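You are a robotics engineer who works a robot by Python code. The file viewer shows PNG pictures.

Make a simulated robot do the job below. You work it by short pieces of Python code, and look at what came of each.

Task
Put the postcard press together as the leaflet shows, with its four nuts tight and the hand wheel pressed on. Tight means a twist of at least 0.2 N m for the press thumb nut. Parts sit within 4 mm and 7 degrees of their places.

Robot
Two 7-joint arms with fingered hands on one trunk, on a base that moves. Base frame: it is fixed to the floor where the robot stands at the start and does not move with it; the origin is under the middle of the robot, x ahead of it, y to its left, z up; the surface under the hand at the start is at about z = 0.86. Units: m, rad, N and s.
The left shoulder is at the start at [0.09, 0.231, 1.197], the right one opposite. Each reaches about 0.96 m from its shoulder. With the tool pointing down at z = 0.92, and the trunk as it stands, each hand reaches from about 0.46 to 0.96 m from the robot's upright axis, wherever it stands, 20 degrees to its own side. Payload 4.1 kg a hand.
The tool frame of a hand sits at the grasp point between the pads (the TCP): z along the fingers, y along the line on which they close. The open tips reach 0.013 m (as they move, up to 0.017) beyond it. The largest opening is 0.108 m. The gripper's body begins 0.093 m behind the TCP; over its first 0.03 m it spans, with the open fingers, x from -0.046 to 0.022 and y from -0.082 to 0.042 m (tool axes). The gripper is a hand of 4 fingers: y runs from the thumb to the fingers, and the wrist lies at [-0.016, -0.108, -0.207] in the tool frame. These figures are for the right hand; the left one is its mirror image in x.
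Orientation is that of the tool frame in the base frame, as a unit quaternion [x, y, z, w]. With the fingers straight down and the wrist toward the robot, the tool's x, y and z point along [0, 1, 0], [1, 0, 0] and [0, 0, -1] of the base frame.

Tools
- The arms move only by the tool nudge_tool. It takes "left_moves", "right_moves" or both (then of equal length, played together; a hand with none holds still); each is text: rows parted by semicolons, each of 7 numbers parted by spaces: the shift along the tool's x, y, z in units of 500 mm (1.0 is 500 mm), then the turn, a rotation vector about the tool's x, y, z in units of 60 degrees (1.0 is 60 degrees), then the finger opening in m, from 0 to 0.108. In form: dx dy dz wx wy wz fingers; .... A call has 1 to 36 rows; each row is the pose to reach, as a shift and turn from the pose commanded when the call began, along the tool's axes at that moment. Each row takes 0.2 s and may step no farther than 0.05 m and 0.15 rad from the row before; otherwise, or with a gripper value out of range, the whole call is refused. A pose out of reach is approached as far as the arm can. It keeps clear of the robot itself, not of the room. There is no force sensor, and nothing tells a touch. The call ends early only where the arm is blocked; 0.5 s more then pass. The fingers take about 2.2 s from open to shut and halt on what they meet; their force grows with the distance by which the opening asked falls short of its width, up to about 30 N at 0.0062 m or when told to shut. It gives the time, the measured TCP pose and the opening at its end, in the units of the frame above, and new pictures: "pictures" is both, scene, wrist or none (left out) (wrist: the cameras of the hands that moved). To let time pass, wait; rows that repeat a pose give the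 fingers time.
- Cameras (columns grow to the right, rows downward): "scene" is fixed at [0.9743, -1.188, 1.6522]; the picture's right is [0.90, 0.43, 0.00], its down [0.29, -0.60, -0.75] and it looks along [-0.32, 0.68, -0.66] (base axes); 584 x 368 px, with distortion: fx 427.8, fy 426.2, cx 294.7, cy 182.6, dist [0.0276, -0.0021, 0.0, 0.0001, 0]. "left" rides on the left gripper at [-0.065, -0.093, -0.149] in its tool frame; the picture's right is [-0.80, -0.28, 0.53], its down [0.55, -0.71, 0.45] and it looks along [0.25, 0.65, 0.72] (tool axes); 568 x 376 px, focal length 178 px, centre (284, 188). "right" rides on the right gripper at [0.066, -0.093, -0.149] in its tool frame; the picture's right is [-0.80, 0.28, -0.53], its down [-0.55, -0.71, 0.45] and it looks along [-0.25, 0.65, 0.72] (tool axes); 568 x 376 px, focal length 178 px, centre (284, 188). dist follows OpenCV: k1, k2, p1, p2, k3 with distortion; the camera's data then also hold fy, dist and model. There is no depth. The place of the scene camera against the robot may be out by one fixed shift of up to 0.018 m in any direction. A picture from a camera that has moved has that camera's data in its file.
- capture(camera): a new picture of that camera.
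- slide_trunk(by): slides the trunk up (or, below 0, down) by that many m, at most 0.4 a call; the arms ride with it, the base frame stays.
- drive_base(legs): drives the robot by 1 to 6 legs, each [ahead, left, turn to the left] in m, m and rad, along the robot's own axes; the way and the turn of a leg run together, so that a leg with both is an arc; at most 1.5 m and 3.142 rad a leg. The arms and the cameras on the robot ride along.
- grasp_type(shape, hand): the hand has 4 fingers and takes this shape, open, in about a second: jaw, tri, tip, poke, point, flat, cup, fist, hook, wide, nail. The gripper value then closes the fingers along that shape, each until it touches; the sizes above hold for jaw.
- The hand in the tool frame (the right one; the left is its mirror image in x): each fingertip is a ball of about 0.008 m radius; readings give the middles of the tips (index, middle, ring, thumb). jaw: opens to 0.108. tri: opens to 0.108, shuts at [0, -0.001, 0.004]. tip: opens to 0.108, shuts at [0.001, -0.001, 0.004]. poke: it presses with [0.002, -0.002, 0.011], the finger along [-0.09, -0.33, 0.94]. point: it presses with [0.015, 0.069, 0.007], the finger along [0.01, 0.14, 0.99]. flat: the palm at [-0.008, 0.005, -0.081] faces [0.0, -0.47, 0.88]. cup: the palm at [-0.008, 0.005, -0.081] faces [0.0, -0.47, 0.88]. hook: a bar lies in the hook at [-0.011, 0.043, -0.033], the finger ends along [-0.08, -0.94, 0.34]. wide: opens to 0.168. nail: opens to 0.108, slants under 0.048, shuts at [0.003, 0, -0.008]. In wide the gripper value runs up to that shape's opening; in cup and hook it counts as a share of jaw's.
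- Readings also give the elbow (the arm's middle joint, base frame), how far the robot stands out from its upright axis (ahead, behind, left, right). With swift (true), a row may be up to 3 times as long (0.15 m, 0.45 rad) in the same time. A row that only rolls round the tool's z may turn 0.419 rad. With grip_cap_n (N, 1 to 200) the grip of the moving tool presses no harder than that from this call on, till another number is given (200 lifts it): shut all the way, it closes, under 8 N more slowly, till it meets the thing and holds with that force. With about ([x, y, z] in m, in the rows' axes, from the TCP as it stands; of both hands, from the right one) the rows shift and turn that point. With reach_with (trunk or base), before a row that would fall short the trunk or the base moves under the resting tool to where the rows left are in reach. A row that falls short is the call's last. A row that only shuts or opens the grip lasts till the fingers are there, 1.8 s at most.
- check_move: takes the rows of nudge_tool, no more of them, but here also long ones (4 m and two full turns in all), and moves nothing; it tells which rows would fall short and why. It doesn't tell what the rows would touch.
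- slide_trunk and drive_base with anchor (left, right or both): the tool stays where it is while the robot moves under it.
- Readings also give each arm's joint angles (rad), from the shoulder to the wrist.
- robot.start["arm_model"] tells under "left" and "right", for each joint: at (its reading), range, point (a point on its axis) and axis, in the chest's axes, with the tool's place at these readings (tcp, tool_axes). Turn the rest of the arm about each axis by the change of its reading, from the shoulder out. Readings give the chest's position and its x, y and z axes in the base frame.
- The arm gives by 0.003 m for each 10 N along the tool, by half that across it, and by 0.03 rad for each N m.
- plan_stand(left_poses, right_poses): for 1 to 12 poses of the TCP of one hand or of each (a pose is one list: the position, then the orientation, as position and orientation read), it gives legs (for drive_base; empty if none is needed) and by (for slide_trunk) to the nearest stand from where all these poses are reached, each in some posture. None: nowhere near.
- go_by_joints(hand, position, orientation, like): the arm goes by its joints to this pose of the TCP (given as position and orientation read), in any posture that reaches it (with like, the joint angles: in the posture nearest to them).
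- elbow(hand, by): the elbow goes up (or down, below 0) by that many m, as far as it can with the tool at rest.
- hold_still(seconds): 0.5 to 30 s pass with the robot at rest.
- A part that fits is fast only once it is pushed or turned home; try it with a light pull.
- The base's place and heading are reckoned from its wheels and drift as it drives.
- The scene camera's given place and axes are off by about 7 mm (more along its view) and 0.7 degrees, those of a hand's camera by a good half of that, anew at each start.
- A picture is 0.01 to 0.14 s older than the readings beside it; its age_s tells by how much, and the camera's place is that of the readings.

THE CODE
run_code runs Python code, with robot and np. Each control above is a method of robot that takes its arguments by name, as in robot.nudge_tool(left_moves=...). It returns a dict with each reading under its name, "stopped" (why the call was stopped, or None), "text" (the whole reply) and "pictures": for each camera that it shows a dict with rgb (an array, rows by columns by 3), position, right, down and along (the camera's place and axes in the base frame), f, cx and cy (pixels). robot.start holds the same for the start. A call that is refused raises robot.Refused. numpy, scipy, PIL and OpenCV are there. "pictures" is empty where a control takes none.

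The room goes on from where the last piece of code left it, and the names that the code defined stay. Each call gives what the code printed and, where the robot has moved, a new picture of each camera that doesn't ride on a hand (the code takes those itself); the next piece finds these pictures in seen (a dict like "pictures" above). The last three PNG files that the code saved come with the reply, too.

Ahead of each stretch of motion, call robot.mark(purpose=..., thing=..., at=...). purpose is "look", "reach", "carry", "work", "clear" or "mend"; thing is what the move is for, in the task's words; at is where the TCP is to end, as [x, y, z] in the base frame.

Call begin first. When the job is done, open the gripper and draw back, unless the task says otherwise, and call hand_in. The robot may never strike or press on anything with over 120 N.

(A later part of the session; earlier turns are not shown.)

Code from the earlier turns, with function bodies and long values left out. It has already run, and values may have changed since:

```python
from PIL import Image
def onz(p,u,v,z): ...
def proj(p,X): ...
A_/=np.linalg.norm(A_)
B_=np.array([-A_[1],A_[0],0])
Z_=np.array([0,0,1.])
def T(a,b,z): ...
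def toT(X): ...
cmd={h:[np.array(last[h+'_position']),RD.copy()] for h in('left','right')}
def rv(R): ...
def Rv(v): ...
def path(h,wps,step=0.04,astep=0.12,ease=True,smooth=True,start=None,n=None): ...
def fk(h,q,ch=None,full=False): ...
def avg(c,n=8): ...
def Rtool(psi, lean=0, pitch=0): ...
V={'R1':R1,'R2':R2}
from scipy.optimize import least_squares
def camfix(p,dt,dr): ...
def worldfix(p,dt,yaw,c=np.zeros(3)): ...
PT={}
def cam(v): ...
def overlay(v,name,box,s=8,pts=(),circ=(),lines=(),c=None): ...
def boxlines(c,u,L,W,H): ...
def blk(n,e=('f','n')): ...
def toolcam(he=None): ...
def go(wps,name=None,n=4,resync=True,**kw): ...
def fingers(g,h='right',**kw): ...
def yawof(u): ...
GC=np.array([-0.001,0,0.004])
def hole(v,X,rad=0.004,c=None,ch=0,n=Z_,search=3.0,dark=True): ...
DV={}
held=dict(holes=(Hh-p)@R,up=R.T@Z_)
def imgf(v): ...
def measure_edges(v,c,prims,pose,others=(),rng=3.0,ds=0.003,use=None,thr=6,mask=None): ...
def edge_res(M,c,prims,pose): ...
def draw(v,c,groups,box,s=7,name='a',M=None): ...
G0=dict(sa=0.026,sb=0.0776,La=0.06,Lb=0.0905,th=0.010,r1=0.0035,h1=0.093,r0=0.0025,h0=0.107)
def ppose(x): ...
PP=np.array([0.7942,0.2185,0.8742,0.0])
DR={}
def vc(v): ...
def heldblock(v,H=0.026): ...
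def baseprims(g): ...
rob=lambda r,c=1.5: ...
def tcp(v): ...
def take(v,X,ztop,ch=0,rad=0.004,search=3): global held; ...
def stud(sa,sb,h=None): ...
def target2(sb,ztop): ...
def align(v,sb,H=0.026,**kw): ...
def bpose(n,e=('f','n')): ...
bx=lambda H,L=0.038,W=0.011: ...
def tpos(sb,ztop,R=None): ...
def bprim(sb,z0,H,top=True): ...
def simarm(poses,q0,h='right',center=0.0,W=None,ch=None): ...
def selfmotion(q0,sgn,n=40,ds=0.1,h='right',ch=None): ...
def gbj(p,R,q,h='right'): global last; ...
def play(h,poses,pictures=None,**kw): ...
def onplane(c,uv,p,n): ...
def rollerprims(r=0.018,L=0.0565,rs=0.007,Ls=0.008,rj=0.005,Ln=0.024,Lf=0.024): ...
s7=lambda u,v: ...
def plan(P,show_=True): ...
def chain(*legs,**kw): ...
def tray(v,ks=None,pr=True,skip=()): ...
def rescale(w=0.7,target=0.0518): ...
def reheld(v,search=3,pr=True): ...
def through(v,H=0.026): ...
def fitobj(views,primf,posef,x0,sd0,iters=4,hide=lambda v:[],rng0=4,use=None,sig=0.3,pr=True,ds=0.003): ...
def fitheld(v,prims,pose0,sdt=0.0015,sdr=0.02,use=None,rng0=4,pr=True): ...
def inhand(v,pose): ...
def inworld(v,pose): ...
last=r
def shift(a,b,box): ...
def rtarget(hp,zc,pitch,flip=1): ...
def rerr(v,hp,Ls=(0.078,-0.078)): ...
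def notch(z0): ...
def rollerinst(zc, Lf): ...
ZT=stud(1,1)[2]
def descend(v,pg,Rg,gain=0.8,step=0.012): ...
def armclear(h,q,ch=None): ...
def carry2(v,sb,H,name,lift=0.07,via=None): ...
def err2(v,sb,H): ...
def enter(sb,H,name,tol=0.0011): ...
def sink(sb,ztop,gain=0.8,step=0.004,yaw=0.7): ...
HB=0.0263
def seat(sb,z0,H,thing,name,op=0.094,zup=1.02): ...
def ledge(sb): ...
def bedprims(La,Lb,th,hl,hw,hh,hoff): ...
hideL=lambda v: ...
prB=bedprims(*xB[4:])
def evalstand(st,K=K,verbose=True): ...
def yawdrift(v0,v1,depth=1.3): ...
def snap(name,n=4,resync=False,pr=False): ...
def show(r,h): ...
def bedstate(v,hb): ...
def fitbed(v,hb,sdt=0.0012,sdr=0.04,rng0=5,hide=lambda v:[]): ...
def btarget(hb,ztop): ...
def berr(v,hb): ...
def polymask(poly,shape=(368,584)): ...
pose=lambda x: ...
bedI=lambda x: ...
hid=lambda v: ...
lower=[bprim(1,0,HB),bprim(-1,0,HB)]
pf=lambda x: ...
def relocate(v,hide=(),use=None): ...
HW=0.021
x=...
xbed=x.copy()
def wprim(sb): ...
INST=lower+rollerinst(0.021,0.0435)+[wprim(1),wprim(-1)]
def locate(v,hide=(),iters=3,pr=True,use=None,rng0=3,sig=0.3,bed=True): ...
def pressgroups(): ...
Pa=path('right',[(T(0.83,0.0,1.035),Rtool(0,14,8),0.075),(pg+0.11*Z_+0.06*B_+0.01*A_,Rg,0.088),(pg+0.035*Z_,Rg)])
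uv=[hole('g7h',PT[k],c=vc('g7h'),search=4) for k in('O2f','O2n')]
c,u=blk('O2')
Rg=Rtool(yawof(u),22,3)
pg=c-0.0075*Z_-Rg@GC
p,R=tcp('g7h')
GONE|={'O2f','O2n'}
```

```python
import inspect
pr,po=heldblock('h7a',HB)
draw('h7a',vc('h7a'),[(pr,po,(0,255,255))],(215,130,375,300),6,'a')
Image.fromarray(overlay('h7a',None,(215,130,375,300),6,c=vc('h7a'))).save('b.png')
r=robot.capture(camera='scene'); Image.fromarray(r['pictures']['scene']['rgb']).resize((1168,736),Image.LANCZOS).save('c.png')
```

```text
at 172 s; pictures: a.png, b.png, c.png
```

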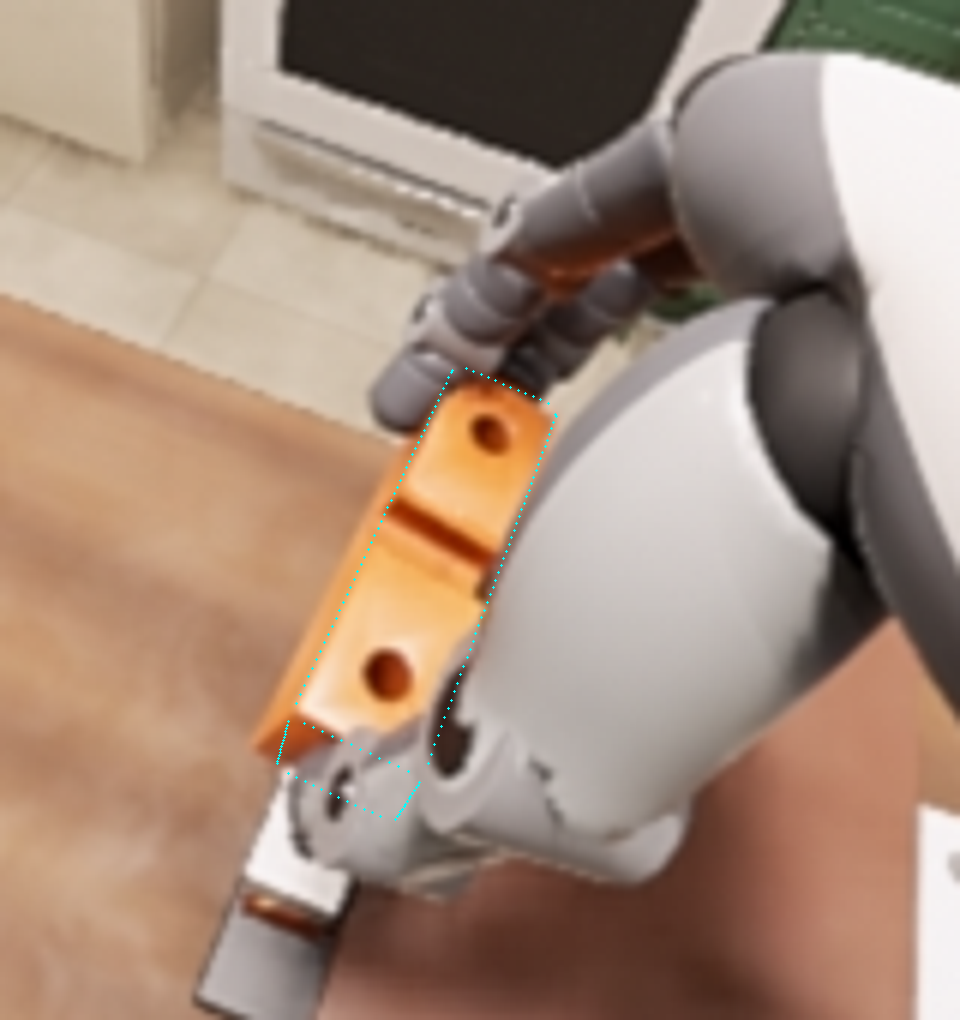

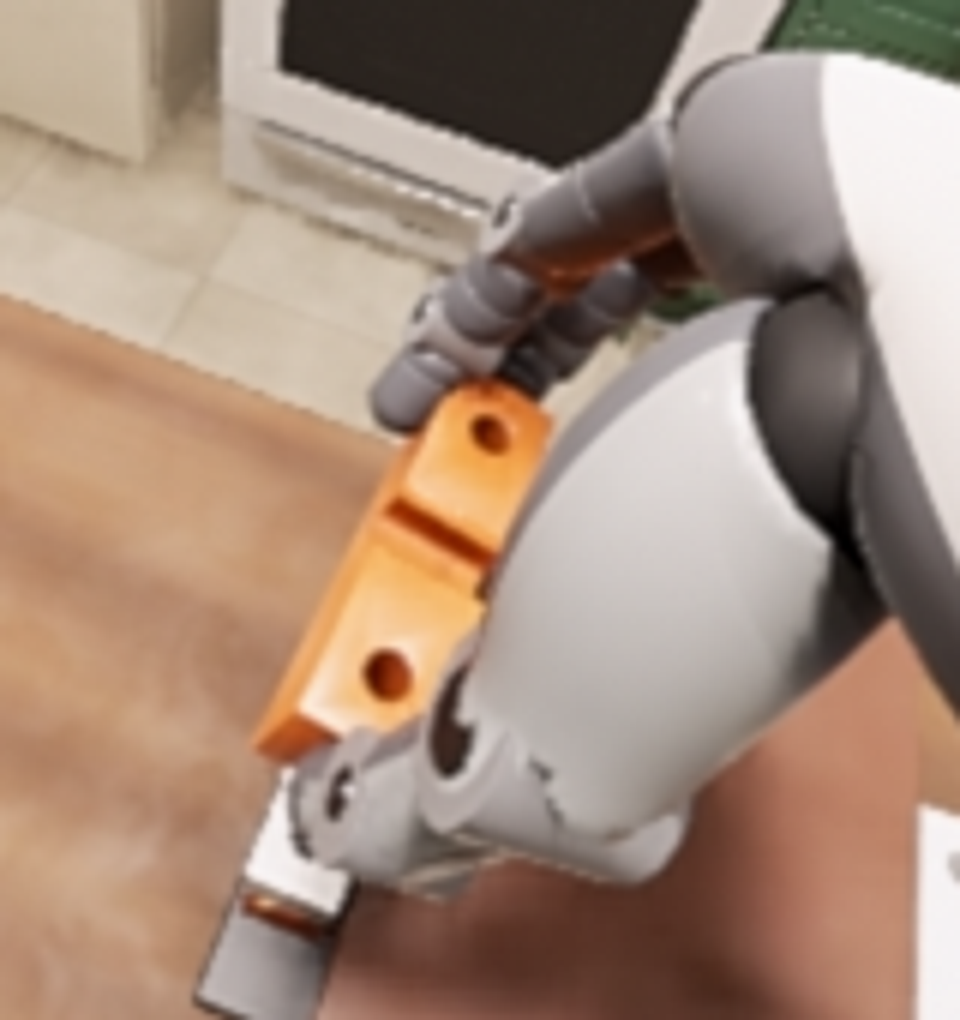

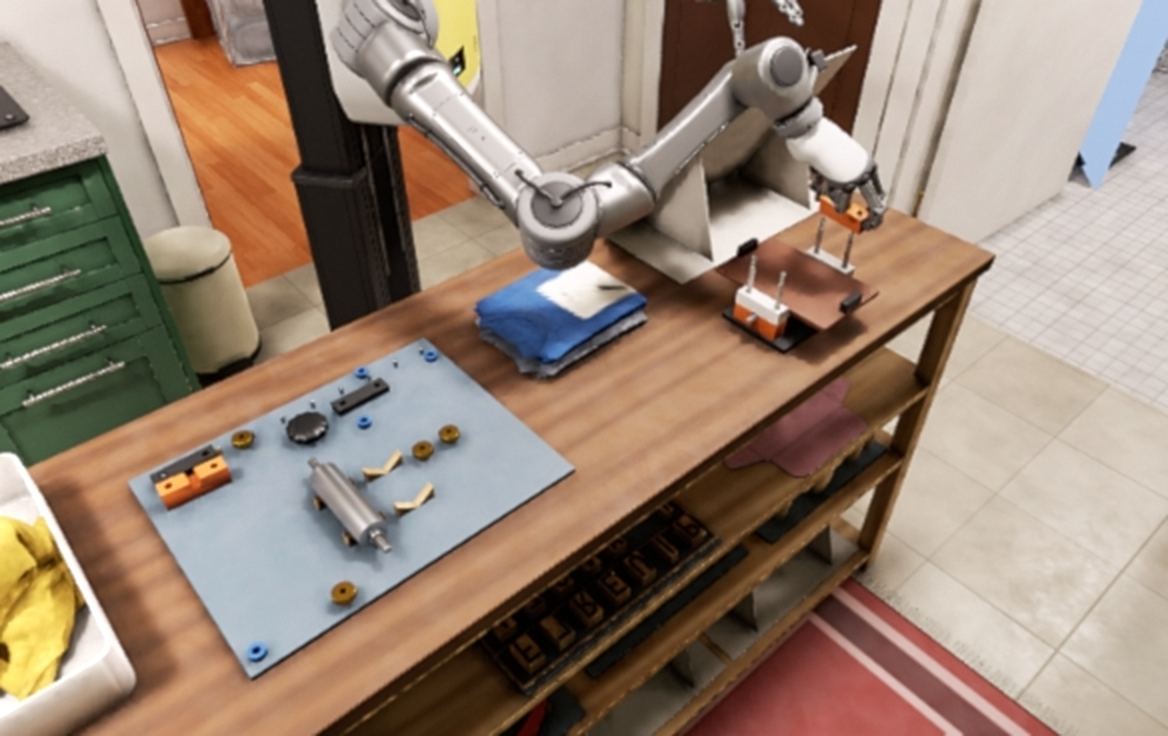

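```python
v='h7a'
V['S7b']=avg('scene',8)
pr,po=heldblock(v,HB);hp0=inhand(v,po)
p,R=tcp(v);tc=toolcam()
uvh=np.array([hole(v,p+R@h,held['rad'],c=vc(v),ch=0,n=R@held['up'],search=3)[0] for h in held['holes']])
def fitblk(v,hp0,uvh,iters=4,rng0=3,prims=bx(HB),sdr=0.1):
    p,R=tcp(v);c=vc(v);x=np.zeros(6)
    hpf=lambda x:(hp0[0]+x[:3],hp0[1]@Rv(x[3:]))
    pf=lambda x:(p+R@hpf(x)[0],R@hpf(x)[1])
    Hs=lambda x:pf(x)[0]+np.array([[0.0259,0,0],[-0.0259,0,0]])@pf(x)[1].T
    for it in range(iters):
        M=measure_edges(v,c,prims,pf(x),rng=rng0 if it<2 else 1.6,ds=0.002)
        s=least_squares(lambda x:np.r_[rob(edge_res(M,c,prims,pf(x))/0.3)*0.4,(proj(c,Hs(x))-uvh).ravel()/0.15,x[:3]/0.002,x[3:]/sdr],x,x_scale=1e-3);x=s.x
    e=edge_res(M,c,prims,pf(x))
    print('x mm',(x[:3]*1000).round(2),'rad',x[3:].round(3),'sd',(np.sqrt(np.diag(np.linalg.inv(s.jac.T@s.jac)))*1000).round(1),len(e),np.median(np.abs(e)).round(2),'holes',(proj(c,Hs(x))-uvh).round(2).ravel())
    return hpf(x)
for roll in (0.15,0.22,0.3):
    hp=fitblk(v,(hp0[0],hp0[1]@Rv([roll,0,0])),uvh)
    pw=inworld(v,hp);Rp=ppose(PP)[1];print(roll,'world rot',rv(Rp.T@pw[1]).round(3),'centre',(Rp.T@(pw[0]-(stud(1,1)+stud(-1,1))/2)*1000).round(1))
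draw(v,vc(v),[(bx(HB),pw,(0,255,255))],(235,170,335,280),9,'a')
draw('S7b',vc('S7b'),[(bx(HB),pw,(0,255,255)),(baseprims(G0)+INST,ppose(PP),(0,255,0))],(395,80,455,150),14,'b')
print(last['right_fingertips'])
```

```text
x mm [-0.4   0.36  0.58] rad [ 0.057  0.005 -0.002] sd [ 0.6  0.8  1.4 11.3 17.6  4.6] 62 0.17 holes [-0.01 -0.    0.1   0.07]
0.15 world rot [ 0.208  0.035 -0.054] centre [ 5.5 -1.1 38.4]
x mm [-0.42  0.38  0.62] rad [-0.012  0.004 -0.002] sd [ 0.6  0.8  1.4 11.3 17.4  5. ] 62 0.17 holes [-0.01 -0.    0.1   0.07]
0.22 world rot [ 0.209  0.034 -0.054] centre [ 5.6 -1.1 38.3]
x mm [-0.44  0.41  0.66] rad [-0.091  0.003 -0.002] sd [ 0.6  0.8  1.4 11.3 17.3  5.5] 62 0.17 holes [-0.01 -0.    0.11  0.08]
0.3 world rot [ 0.211  0.034 -0.054] centre [ 5.6 -1.1 38.3]
[[0.0102, 0.0323, 0.0042], [-0.0087, 0.0446, 0.0047], [-0.0272, -0.0044, -0.071], [-0.0038, -0.0421, 0.003]]
at 172 s; pictures: a.png, b.png
```

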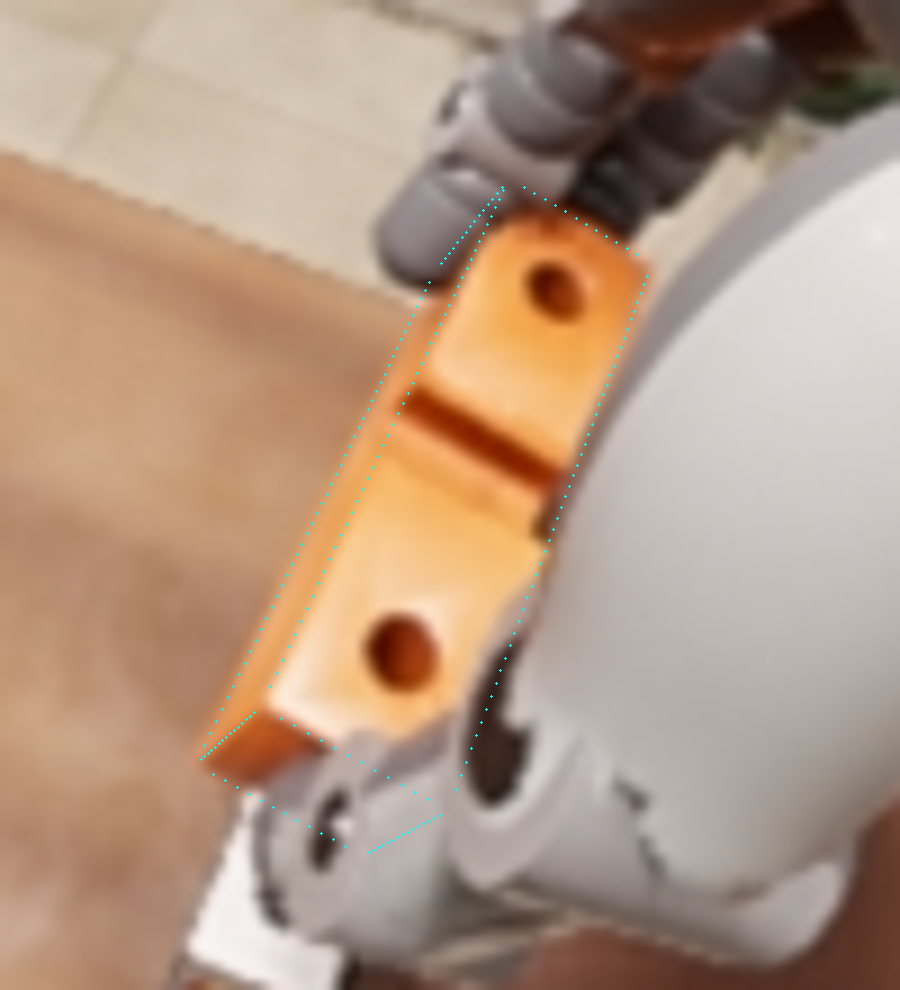

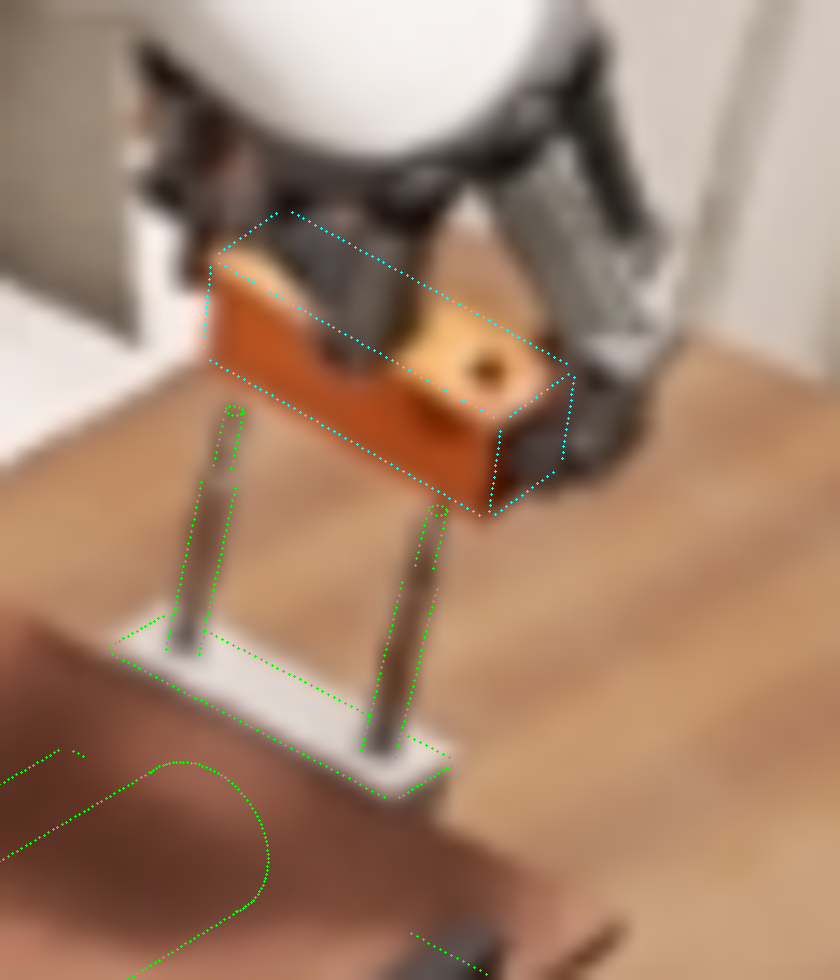

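```python
def setheld(hp):
    held['holes']=hp[0]+np.array([[0.0259,0,0],[-0.0259,0,0]])@hp[1].T;held['up']=hp[1][:,2].copy();held['h0']=held['holes'].copy();held['up0']=held['up'].copy()
def refit(v,H=HB,sdr=0.03):
    p,R=tcp(v);pr,po=heldblock(v,H)
    uvh=np.array([hole(v,p+R@h,held['rad'],c=vc(v),ch=held['ch'],n=R@held['up'],search=3)[0] for h in held['holes']])
    setheld(fitblk(v,inhand(v,po),uvh,prims=bx(H),sdr=sdr))
setheld(hp)
pt,Rt=target2(1,ZT+HB+0.007)
print(toT(pt),toT(cmd['right'][0]),rv(cmd['right'][1].T@Rt))
P=path('right',[(pt,Rt)],astep=0.06)
Q=plan(P+path('right',[(pt-0.075*Z_,Rt)],start=(pt,Rt)))
print(min(armclear('right',q) for q in Q),np.round(Q[-1],2),last['right_elbow'])
```

```text
[0.7885 0.3013 1.0102] [0.7942 0.3011 1.0161] [-0.0123 -0.2135 -0.0513]
rows 10 err 0.0 end q [ 0.91  0.67 -0.8   1.61  0.5  -1.55  1.52] min margin [1.97 1.07 1.77 0.8  2.27 0.34 1.43] j6 -1.67 -1.55 j2max 0.72 elbow end [ 0.61 -0.08  1.05] min elbow z 1.053 leaf 0.03
0.030407472751675158 [ 0.91  0.67 -0.8   1.61  0.5  -1.55  1.52] [0.5237, -0.3387, 1.0652]
at 172 s; pictures: none, as the robot has not moved
```

```python
robot.mark(purpose='carry',thing='orange block',at=(pt-0.064*Z_).tolist())
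play('right',P);snap('h7b')
refit('h7b');locate('h7b',hide=[heldblock('h7b',HB)]);cmd['right']=list(tcp('h7b'))
print(err2('h7b',1,HB)*1000, rv(ppose(PP)[1].T@heldblock('h7b',HB)[1][1]))
pr,po=heldblock('h7b',HB)
draw('h7b',vc('h7b'),[(baseprims(G0)+INST,ppose(PP),(0,255,0)),(pr,po,(0,255,255))],(235,160,345,300),7,'a')
print(last['right_fingertips'])
```

```text
right t 173.3 T [0.7888 0.2979 1.011 ] w 0.062 elbow [ 0.63 -0.08  1.09] q [ 1.    0.72 -0.74  1.68  0.6  -1.68  1.5 ]  
x mm [-0.89  0.23 -0.07] rad [ 0.014 -0.006 -0.015] sd [ 0.5  0.7  1.2  9.8 14.5  4.5] 54 0.17 holes [-0.04 -0.03  0.02  0.  ]
h7b shift [ 0.41  0.07 -0.05] sd [0.26 0.33 0.6 ] n 122 76 med 0.33 0.13
[[ 0.2631 -2.5328  6.4192]
 [ 0.5347 -1.7744  6.1942]] [ 0.0177 -0.0045 -0.0146]
[[0.0095, 0.0311, 0.0046], [-0.0087, 0.0446, 0.0047], [-0.0272, -0.0044, -0.071], [-0.0038, -0.0421, 0.003]]
at 173 s; pictures: scene, a.png
```

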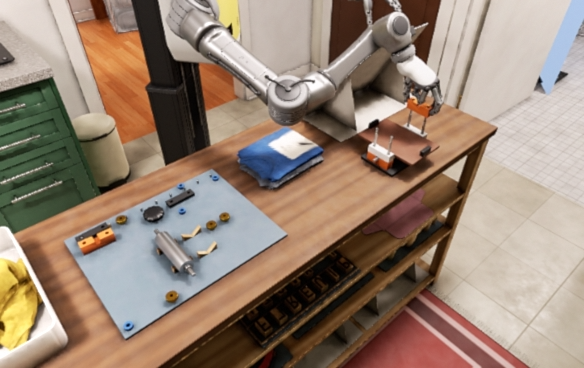

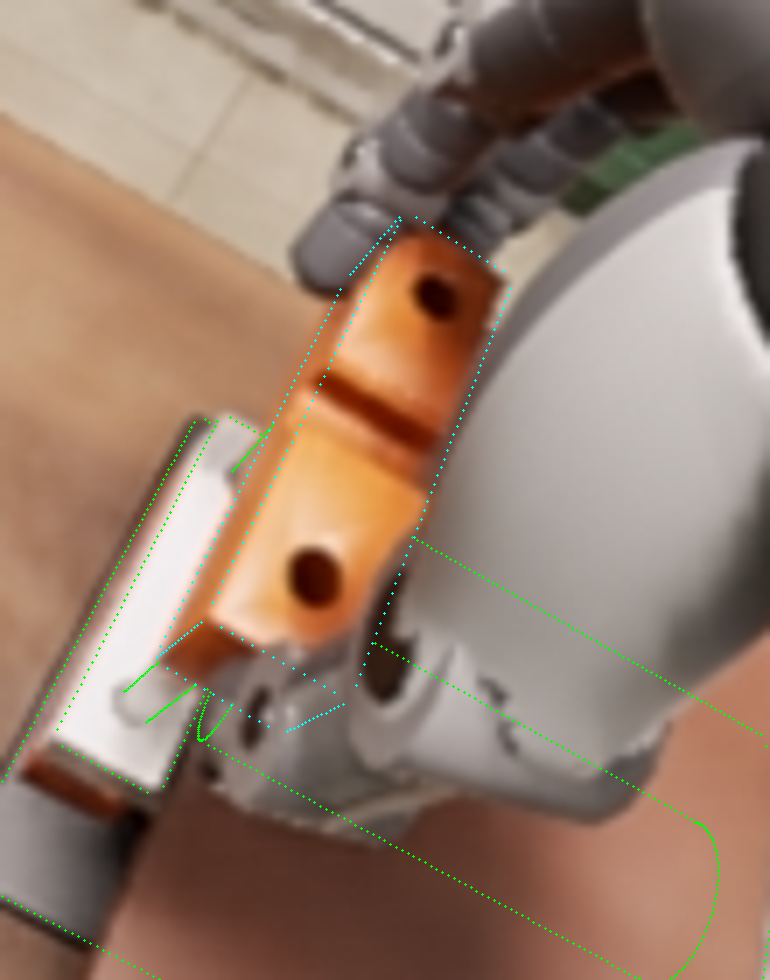

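```python
sink(1,ZT+HB+0.002,gain=0.9,step=0.003);snap('h7c')
refit('h7c');locate('h7c',hide=[heldblock('h7c',HB)]);cmd['right']=list(tcp('h7c'))
print(err2('h7c',1,HB)*1000, rv(ppose(PP)[1].T@heldblock('h7c',HB)[1][1]))
pr,po=heldblock('h7c',HB)
draw('h7c',vc('h7c'),[(baseprims(G0)+INST,ppose(PP),(0,255,0)),(pr,po,(0,255,255))],(235,160,345,300),7,'a')
print(last['right_fingertips'])
```

```text
right t 174.2 T [0.7885 0.2982 1.006 ] w 0.0622 elbow [ 0.62 -0.08  1.09] q [ 1.    0.71 -0.75  1.68  0.6  -1.67  1.5 ]  
x mm [-0.09 -0.18 -0.04] rad [ 0.001 -0.006  0.002] sd [ 0.5  0.7  1.2  9.2 14.7  4.6] 58 0.18 holes [-0.03 -0.02 -0.02 -0.02]
h7c shift [ 0.78 -1.86  0.41] sd [0.26 0.33 0.63] n 115 74 med 0.27 0.12
[[0.3879 0.3491 2.1454]
 [0.6563 0.5814 1.6624]] [ 0.0163 -0.0094 -0.0044]
[[0.0095, 0.0311, 0.0046], [-0.0087, 0.0446, 0.0047], [-0.0272, -0.0044, -0.071], [-0.0038, -0.0421, 0.003]]
at 174 s; pictures: scene, a.png
```

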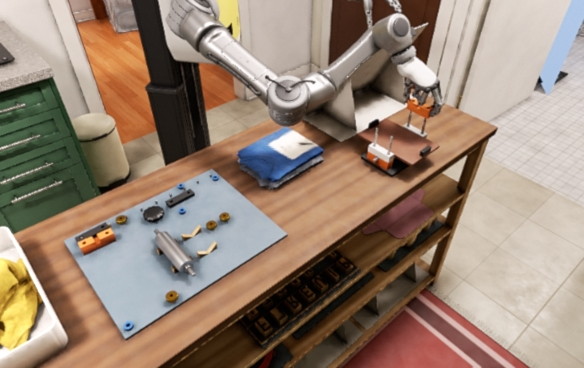

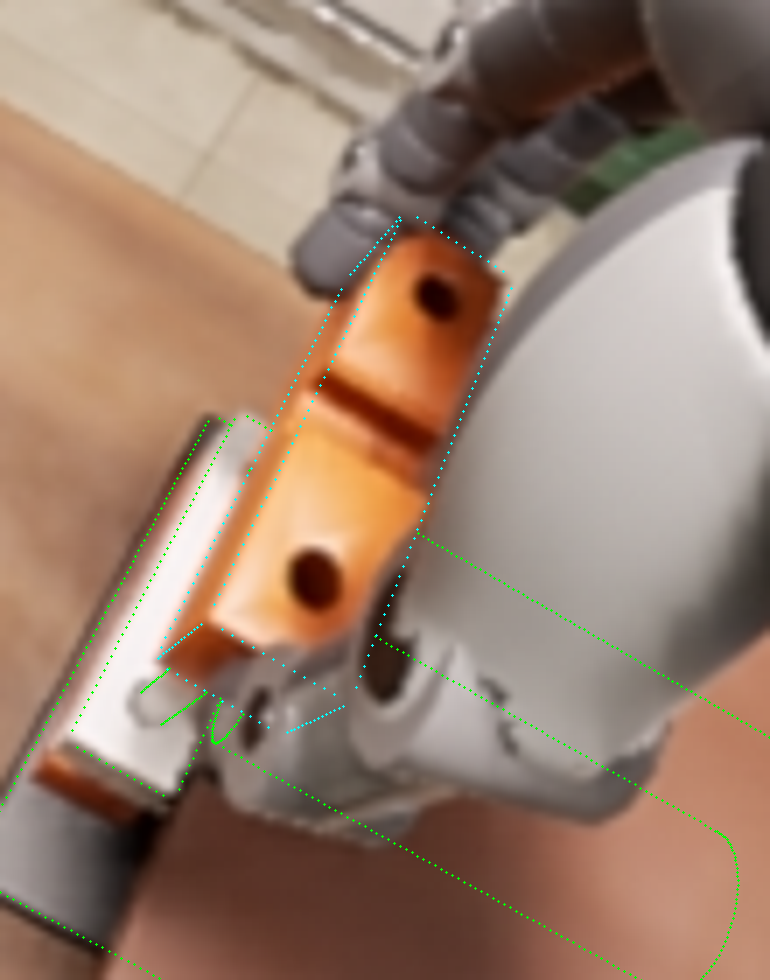

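```python
sink(1,ZT-0.003,gain=0.6,step=0.005);snap('h7d');through('h7d',HB)
print(last['right_fingertips'])
```

```text
right t 176.1 T [0.7878 0.2975 0.9757] w 0.063 elbow [ 0.62 -0.08  1.07] q [ 0.95  0.7  -0.76  1.67  0.56 -1.62  1.5 ]  
h7d shift [ 1.36 -1.55  0.42] sd [0.23 0.28 0.51] n 104 53 med 0.27 0.16
top over plate mm 106.0
[[0.0101, 0.0316, 0.0042], [-0.0082, 0.0448, 0.0048], [-0.0272, -0.0044, -0.071], [-0.0041, -0.0408, 0.0038]]
at 176 s; pictures: scene, a.png
```

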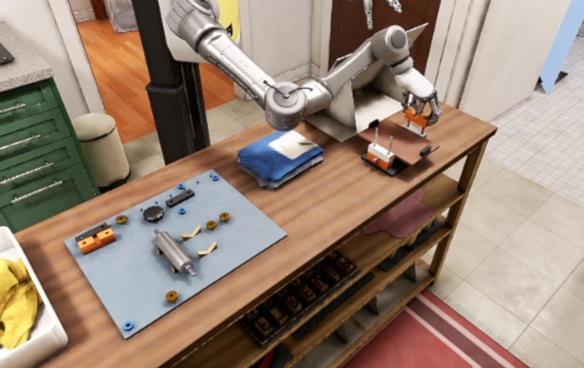

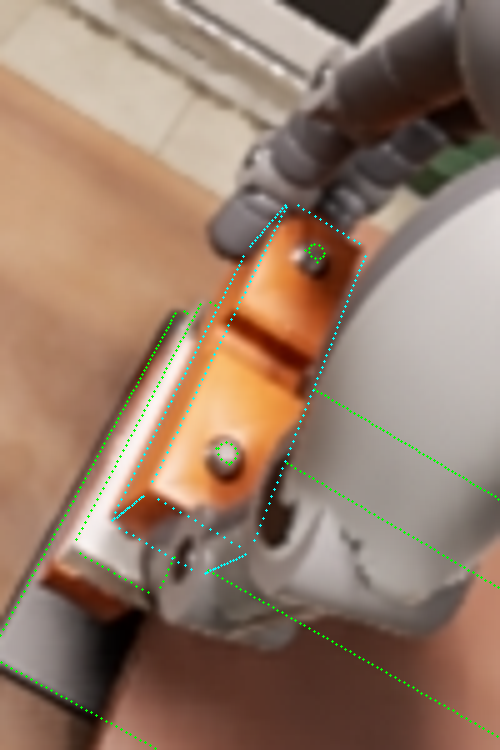

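```python
held['holes']=held['holes']+[0,0.0007,0]
pl=seat(1,HB+HW,HB,'orange block','h7e',op=0.096)
locate('h7e');draw('h7e',vc('h7e'),[(baseprims(G0)+INST,ppose(PP),(0,255,0))],(225,140,345,300),6,'a')
print(last['right_fingertips'])
print(GC,GONE,PT)
```

```text
right t 177.4 T [0.7875 0.2998 0.9455] w 0.0627 elbow [ 0.61 -0.09  1.06] q [ 0.92  0.69 -0.8   1.64  0.52 -1.57  1.52]  
right t 179.1 T [0.7885 0.2978 0.9432] w 0.0966 elbow [ 0.61 -0.09  1.06] q [ 0.91  0.69 -0.8   1.64  0.52 -1.56  1.51]  
[[0.0107, 0.056, 0.0038], [-0.0089, 0.0576, 0.004], [-0.0269, -0.0076, -0.059], [-0.0064, -0.0548, 0.0025]]
h7e shift [ 1.68 -0.55  0.1 ] sd [0.22 0.23 0.76] n 110 37 med 0.18 0.14
[[0.0107, 0.056, 0.0038], [-0.0089, 0.0576, 0.004], [-0.0269, -0.0076, -0.059], [-0.0064, -0.0548, 0.0025]]
[-0.001  0.     0.004] {'O1n', 'W2n', 'O2f', 'O3n', 'W1f', 'O1f', 'W1n', 'W2f', 'O2n', 'O3f'} {'N1': array([ 0.4969, -0.5785,  0.8812]), 'N2': array([ 0.4829, -0.6168,  0.8812]), 'N3': array([ 0.2718, -0.6982,  0.8812]), 'N4': array([ 0.5272, -0.8254,  0.8813]), 'O1f': array([ 0.6214, -0.5767,  0.8933]), 'O1n': array([ 0.5694, -0.5768,  0.8934]), 'O2f': array([ 0.5644, -0.6497,  0.8933]), 'O2n': array([ 0.5267, -0.6141,  0.8934]), 'O3f': array([ 0.4209, -0.5069,  0.8933]), 'O3n': array([ 0.3721, -0.489 ,  0.8933]), 'O4l': array([ 0.2879, -0.7578,  0.8934]), 'O4r': array([ 0.2635, -0.8037,  0.8933]), 'P1': array([ 0.3873, -0.4552,  0.8734]), 'P2': array([ 0.3218, -0.5257,  0.8733]), 'P3': array([ 0.3839, -0.6029,  0.8733]), 'P4': array([ 0.4878, -0.9133,  0.8732]), 'T1l': array([ 0.3623, -0.5435,  0.8772]), 'T1r': array([ 0.3423, -0.5916,  0.8772]), 'T2l': array([ 0.2512, -0.7361,  0.8776]), 'W1f': array([ 0.5292, -0.5407,  0.8861]), 'W1n': array([ 0.4783, -0.5296,  0.8861]), 'W2f': array([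 0.4507, -0.5692,  0.8861]), 'W2n': array([ 0.3995, -0.5595,  0.8861]), 'fFL': array([ 0.8689, -0.0594,  0.8742]), 'fFR': array([ 0.8072, -0.2019,  0.8742]), 'fNL': array([ 0.8215, -0.0386,  0.8742]), 'fNR': array([ 0.7598, -0.181 ,  0.8742]), 'k1': array([ 1.8417, -0.0553,  0.8289]), 'k2': array([ 1.7882, -0.1642,  0.8318]), 'k3': array([ 1.7448, -0.2698,  0.8307]), 'k4': array([ 1.6964, -0.3758,  0.8322]), 'k5': array([ 1.6477, -0.4817,  0.8331]), 'mFL': array([ 0.6627, -0.5513,  0.8643]), 'mNL': array([ 0.3513, -0.4202,  0.8643]), 'tFL': array([ 0.8689, -0.0595,  0.9813]), 'tFR': array([ 0.8072, -0.2019,  0.9813]), 'tNL': array([ 0.8215, -0.0386,  0.9813]), 'tNR': array([ 0.7598, -0.181 ,  0.9814])}
at 179 s; pictures: scene, a.png
```

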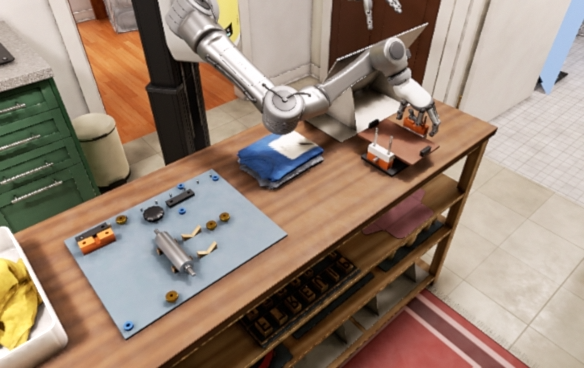

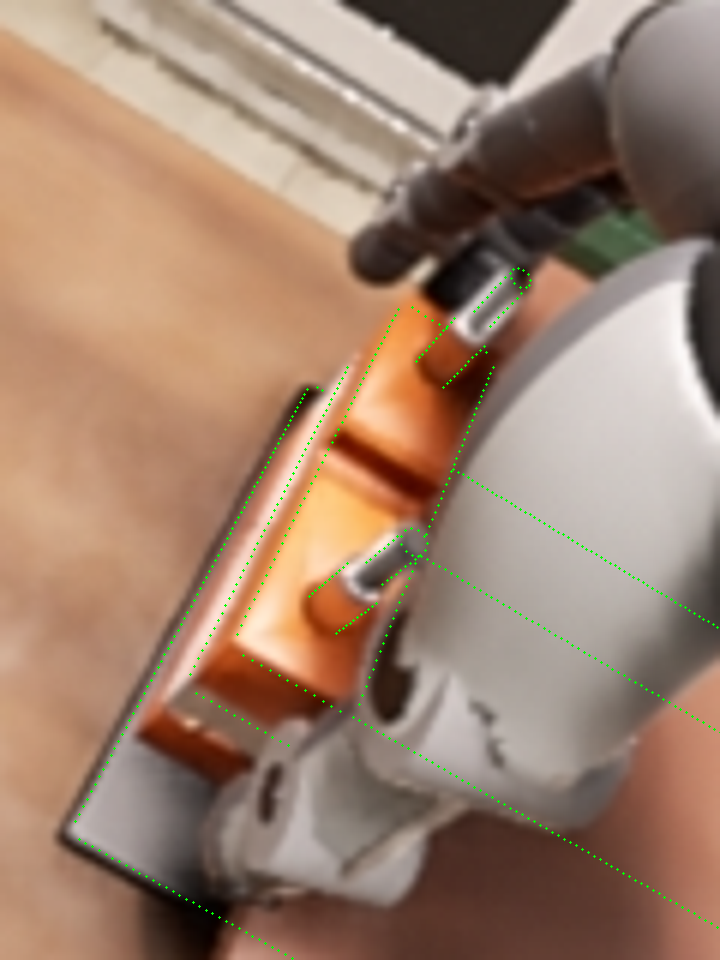

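```python
c4,u4=blk('O4',('r','l'));psi4=np.degrees(np.arctan2(toT(u4)[1],toT(u4)[0]));print(toT(c4),psi4)
GC=np.array([0.0005,0,0.004])
for lean in (20,26,32):
    Rg=Rtool(psi4,lean,2.5);pg=c4-0.0075*Z_-Rg@GC
    w=[(pl+0.01*Z_,),(T(0.76,0.10,1.04),Rtool(-5,12,0)),(T(0.66,-0.25,1.03),Rtool(-45,15,0)),(pg+0.085*Z_+0.04*B_,Rg,0.090),(pg+0.035*Z_,Rg,0.090)]
    P=path('right',w);Q=plan(P+path('right',[(pg,Rg)],start=P[-1][:2]))
    el=np.array([toT(fk('right',q,None,True)[2][3]) for q in Q]);print(el[::3].round(2).tolist())
    print(Q[::3].round(2))
```

```text
[ 0.5662 -0.6042  0.8934] -94.31449347245187
rows 29 err 0.0311 end q [-0.76  0.52  0.93  2.05  0.31 -1.57  1.74] min margin [0.37 0.92 1.55 0.   2.13 0.02 1.09] j6 -1.98 -1.57 j2max 1.26 elbow end [ 0.16 -0.44  0.98] min elbow z 0.982 leaf 0.031
[[0.61, -0.08, 1.07], [0.63, -0.11, 1.09], [0.61, -0.22, 1.09], [0.57, -0.32, 1.09], [0.5, -0.41, 1.1], [0.41, -0.46, 1.07], [0.31, -0.48, 1.03], [0.23, -0.47, 1.01], [0.19, -0.47, 1.01], [0.17, -0.45, 1.0]]
[[ 0.94  0.69 -0.79  1.64  0.55 -1.58  1.5 ]
 [ 0.94  0.81 -0.68  1.83  0.63 -1.74  1.52]
 [ 0.71  1.01 -0.51  2.13  0.67 -1.81  1.62]
 [ 0.42  1.19 -0.28  2.36  0.71 -1.88  1.78]
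 [-0.02  1.26  0.1   2.51  0.73 -1.91  1.91]
 [-0.39  1.11  0.5   2.51  0.68 -1.97  1.86]
 [-0.61  0.9   0.74  2.51  0.57 -1.98  1.79]
 [-0.73  0.72  0.9   2.47  0.49 -1.91  1.77]
 [-0.78  0.62  1.02  2.28  0.43 -1.84  1.79]
 [-0.78  0.56  0.99  2.09  0.37 -1.64  1.74]]
rows 29 err 0.0314 end q [-0.75  0.44  0.95  2.07  0.26 -1.47  1.75] min margin [0.38 0.84 1.54 0.   2.13 0.03 1.09] j6 -1.98 -1.47 j2max 1.26 elbow end [ 0.15 -0.42  0.97] min elbow z 0.966 leaf 0.031
[[0.61, -0.08, 1.07], [0.63, -0.11, 1.09], [0.61, -0.22, 1.09], [0.57, -0.32, 1.09], [0.5, -0.41, 1.1], [0.41, -0.46, 1.07], [0.3, -0.48, 1.03], [0.22, -0.47, 1.0], [0.17, -0.45, 0.99], [0.15, -0.44, 0.98]]
[[ 0.94  0.69 -0.79  1.64  0.55 -1.58  1.5 ]
 [ 0.94  0.81 -0.68  1.83  0.63 -1.74  1.52]
 [ 0.71  1.01 -0.51  2.13  0.67 -1.81  1.62]
 [ 0.42  1.19 -0.28  2.36  0.71 -1.88  1.78]
 [-0.02  1.26  0.1   2.51  0.73 -1.91  1.91]
 [-0.39  1.11  0.5   2.51  0.68 -1.97  1.86]
 [-0.61  0.88  0.74  2.51  0.55 -1.95  1.79]
 [-0.73  0.67  0.89  2.49  0.44 -1.85  1.77]
 [-0.77  0.55  1.03  2.3   0.38 -1.75  1.8 ]
 [-0.77  0.49  1.01  2.12  0.32 -1.54  1.75]]
rows 29 err 0.0333 end q [-0.73  0.37  0.98  2.09  0.22 -1.36  1.75] min margin [0.39 0.77 1.53 0.   2.13 0.03 1.09] j6 -1.98 -1.36 j2max 1.26 elbow end [ 0.14 -0.41  0.95] min elbow z 0.951 leaf 0.031
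[[0.61, -0.08, 1.07], [0.63, -0.11, 1.09], [0.61, -0.22, 1.09], [0.57, -0.32, 1.09], [0.5, -0.41, 1.1], [0.41, -0.46, 1.07], [0.29, -0.48, 1.02], [0.2, -0.46, 1.0], [0.15, -0.44, 0.98], [0.14, -0.42, 0.97]]
[[ 0.94  0.69 -0.79  1.64  0.55 -1.58  1.5 ]
 [ 0.94  0.81 -0.68  1.83  0.63 -1.74  1.52]
 [ 0.71  1.01 -0.51  2.13  0.67 -1.81  1.62]
 [ 0.42  1.19 -0.28  2.36  0.71 -1.88  1.78]
 [-0.02  1.26  0.1   2.51  0.73 -1.91  1.91]
 [-0.39  1.11  0.5   2.51  0.68 -1.97  1.86]
 [-0.62  0.86  0.73  2.51  0.52 -1.93  1.79]
 [-0.74  0.62  0.89  2.5   0.39 -1.78  1.77]
 [-0.77  0.48  1.03  2.33  0.33 -1.64  1.81]
 [-0.76  0.42  1.02  2.14  0.28 -1.44  1.76]]
at 179 s; pictures: none, as the robot has not moved
```

```python
for lean,via in ((26,[(T(0.79,0.10,1.035),Rtool(-3,14,0)),(T(0.78,-0.25,1.01),Rtool(-25,22,0)),(T(0.70,-0.48,0.985),Rtool(-62,26,2))]),):
    Rg=Rtool(psi4,lean,2.5);pg=c4-0.0075*Z_-Rg@GC
    w=[(pl+0.01*Z_,)]+via+[(pg+0.06*Z_+0.015*A_+0.01*B_,Rg,0.090),(pg+0.032*Z_,Rg,0.090)]
    P=path('right',w);Q=plan(P+path('right',[(pg,Rg)],start=P[-1][:2]))
    el=np.array([toT(fk('right',q,None,True)[2][3]) for q in Q]);print(el[::3].round(2).tolist())
    print(Q[::3].round(2))
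print([l for l in last['text'].split('\n')])
```

```text
rows 31 err 0.0 end q [-0.8   0.47  0.92  2.07  0.28 -1.44  1.81] min margin [0.33 0.87 1.57 0.24 2.1  0.29 1.18] j6 -1.72 -1.36 j2max 1.3 elbow end [ 0.14 -0.44  0.98] min elbow z 0.982 leaf 0.031
[[0.61, -0.08, 1.07], [0.63, -0.11, 1.09], [0.61, -0.23, 1.09], [0.57, -0.34, 1.1], [0.49, -0.42, 1.11], [0.41, -0.47, 1.09], [0.33, -0.49, 1.06], [0.27, -0.49, 1.04], [0.21, -0.48, 1.02], [0.17, -0.46, 1.01], [0.14, -0.44, 0.98]]
[[ 0.94  0.69 -0.79  1.64  0.55 -1.58  1.5 ]
 [ 0.94  0.81 -0.68  1.8   0.63 -1.71  1.5 ]
 [ 0.71  1.02 -0.51  2.05  0.68 -1.71  1.56]
 [ 0.37  1.22 -0.25  2.21  0.72 -1.61  1.62]
 [-0.1   1.3   0.14  2.27  0.74 -1.47  1.63]
 [-0.43  1.17  0.51  2.24  0.75 -1.39  1.5 ]
 [-0.61  0.99  0.72  2.23  0.7  -1.4   1.49]
 [-0.71  0.85  0.87  2.19  0.63 -1.43  1.55]
 [-0.78  0.71  0.94  2.17  0.51 -1.5   1.68]
 [-0.81  0.57  0.99  2.15  0.38 -1.59  1.82]
 [-0.8   0.47  0.92  2.07  0.28 -1.44  1.81]]
['clock: 179.1', 'left_position: [0.5687, 0.4969, 1.034]', 'left_orientation: [0.463, 0.836, 0.13, 0.264]', 'left_width: 0.1081', 'left_shape: jaw', 'left_fingertips: [[-0.0093, 0.0612, 0.004], [0.0103, 0.0618, 0.0034], [0.0276, 0.0625, -0.0009], [0.0069, -0.0607, 0.0019]]', 'left_joint angles: [1.433, 1.609, -1.588, 2.18, -2.822, 0.85, -1.11]', 'left_elbow: [0.111, 0.604, 1.3187]', 'right_position: [0.8417, -0.0442, 0.9432]', 'right_orientation: [0.812, 0.577, 0.064, -0.062]', 'right_width: 0.0966', 'right_shape: tri', 'right_fingertips: [[0.0107, 0.056, 0.0038], [-0.0089, 0.0576, 0.004], [-0.0269, -0.0076, -0.059], [-0.0064, -0.0548, 0.0025]]', 'right_joint angles: [0.913, 0.689, -0.799, 1.641, 0.524, -1.562, 1.513]', 'right_elbow: [0.5248, -0.3241, 1.058]', "right joints allow a turn about the tool's z of: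 [1.745, -2.443]", 'trunk travel left (down, up): [-0.716, 0.224]', 'robot x, y, heading: [0.0437, -0.02, 0.257]', 'stands out: [0.828, 0.289, 0.668, 0.498]', 'chest position: [0.0512, -0.0173, 1.2095]', 'chest axes: [[0.9675, 0.2528, -0.0041], [-0.2528, 0.9675, -0.0008], [0.0038, 0.0018, 1.0]]']
at 179 s; pictures: none, as the robot has not moved
```

```python
GONE|={'O2f','O2n'}
robot.mark(purpose='reach',thing='orange block',at=pg.tolist())
play('right',P);snap('g8h')
tray('g8h')
p,R=tcp('g8h');print(toT(p),toT(cmd['right'][0]),rv(R.T@cmd['right'][1]))
bp=bpose('O4',('r','l'))
draw('g8h',vc('g8h'),[(bx(HB),bp,(0,255,255))],(200,130,380,310),5,'a')
Image.fromarray(V['g8h']['rgb']).resize((1136,752),Image.LANCZOS).save('b.png')
```

```text
right t 186.1 T [ 0.5567 -0.6075  0.9257] w 0.0896 elbow [ 0.15 -0.44  0.98] q [-0.78  0.48  1.01  2.14  0.32 -1.56  1.75]  
g8h shift T mm [ 3.085  -0.2595 -0.45  ] res {'N3': [-0.1, 0.1], 'N4': [-0.1, 0.3], 'O4l': [-0.5, -1.2], 'O4r': [0.4, -0.7], 'P4': [0.3, 0.9]}
[ 0.562  -0.6035  0.9235] [ 0.564  -0.6042  0.9212] [ 0.006   0.0038 -0.0043]
at 186 s; pictures: scene, a.png, b.png
```

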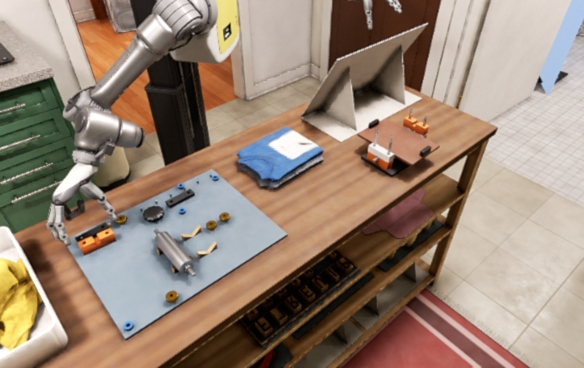

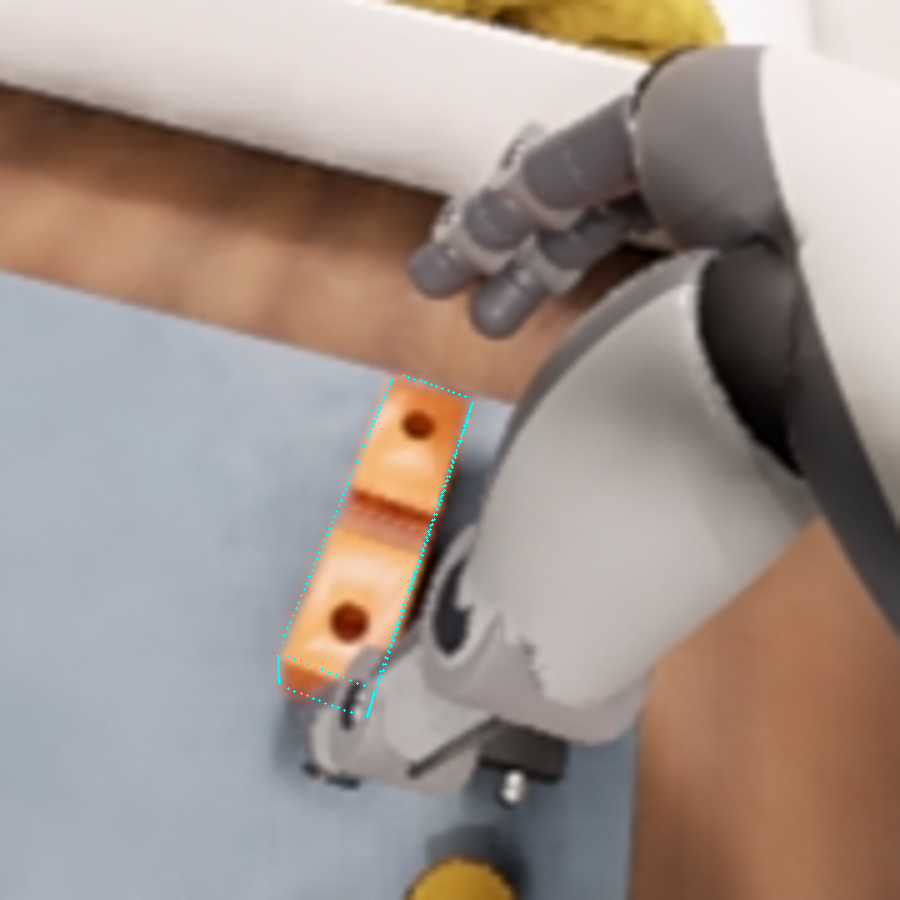

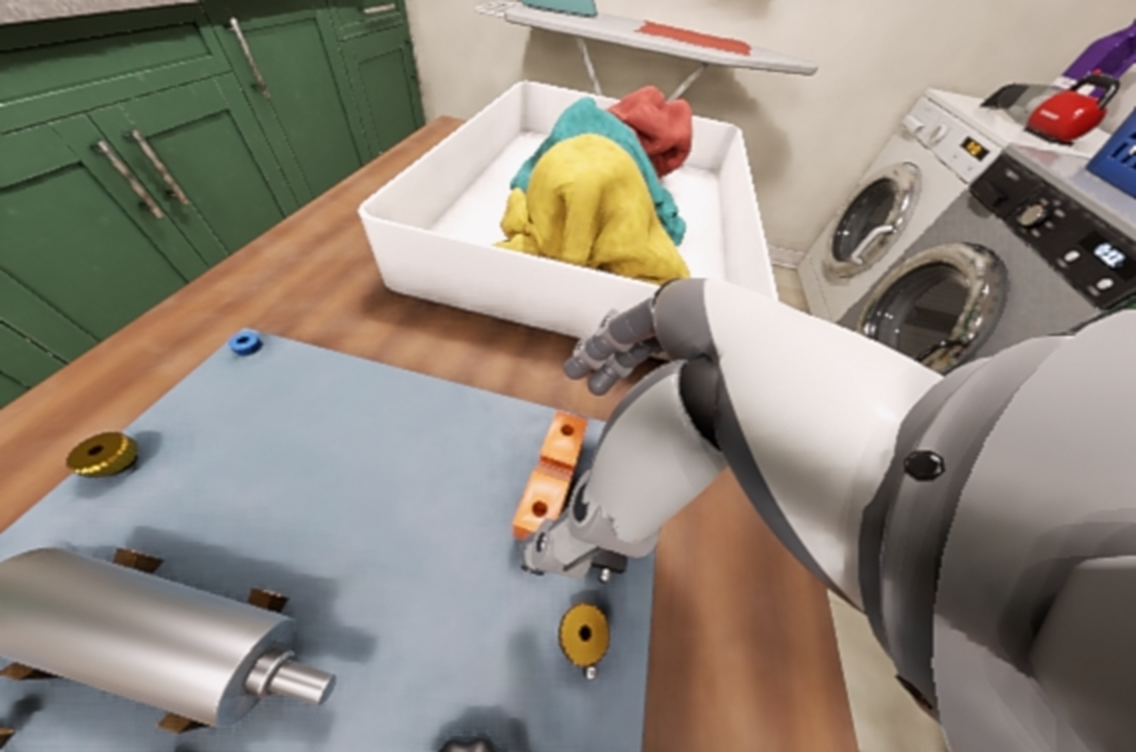

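```python
v='g8h'
for k in ('O4l','O4r'):
    u,s=hole(v,PT[k],0.004,c=vc(v),ch=0,search=3);X=onz(vc(v),*u,0.8933);print(k,toT(X-PT[k])*1000,s);PT[k]=X
c4,u4=blk('O4',('r','l'));psi4=np.degrees(np.arctan2(toT(u4)[1],toT(u4)[0]));print(toT(c4),psi4,np.linalg.norm(u4))
Rg=Rtool(psi4,26,2.5);pg=c4-0.0075*Z_-Rg@GC
descend(v,pg,Rg);snap('g8a');tray('g8a')
p,R=tcp('g8a');print('centre in tool',(R.T@(c4-0.0075*Z_-p)*1000).round(1),'holes',[(R.T@(PT[k]-p)*1000).round(1) for k in ('O4r','O4l')])
draw('g8a',vc('g8a'),[(bx(HB),bpose('O4',('r','l')),(0,255,255))],(220,130,360,300),6,'a')
print(last['right_fingertips'])
```

```text
O4l [-0.9464  1.0321 -0.0867] 1.0348442767666606
O4r [ 0.2935  1.1146 -0.0288] 1.0032285941095036
[ 0.5659 -0.6031  0.8933] -92.9561507333539 0.0518974849697804
right t 187.4 T [ 0.5597 -0.6042  0.8893] w 0.0896 elbow [ 0.14 -0.43  0.97] q [-0.76  0.43  0.97  2.09  0.28 -1.47  1.73]  
g8a shift T mm [2.6619 0.5509 0.1267] res {'N3': [-0.0, -0.2], 'N4': [-0.4, 0.2], 'O4l': [0.2, -0.2], 'O4r': [-0.1, -0.1], 'P4': [0.2, 0.8]}
centre in tool [0.6 1.3 3.2] holes [array([ 3.9, 27. , -4.6]), array([  3.7, -24.9,  -2.4])]
[[0.0093, 0.0537, 0.004], [-0.0091, 0.0538, 0.0041], [-0.0269, -0.0076, -0.059], [-0.0069, -0.0531, 0.0021]]
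at 187 s; pictures: scene, a.png
```

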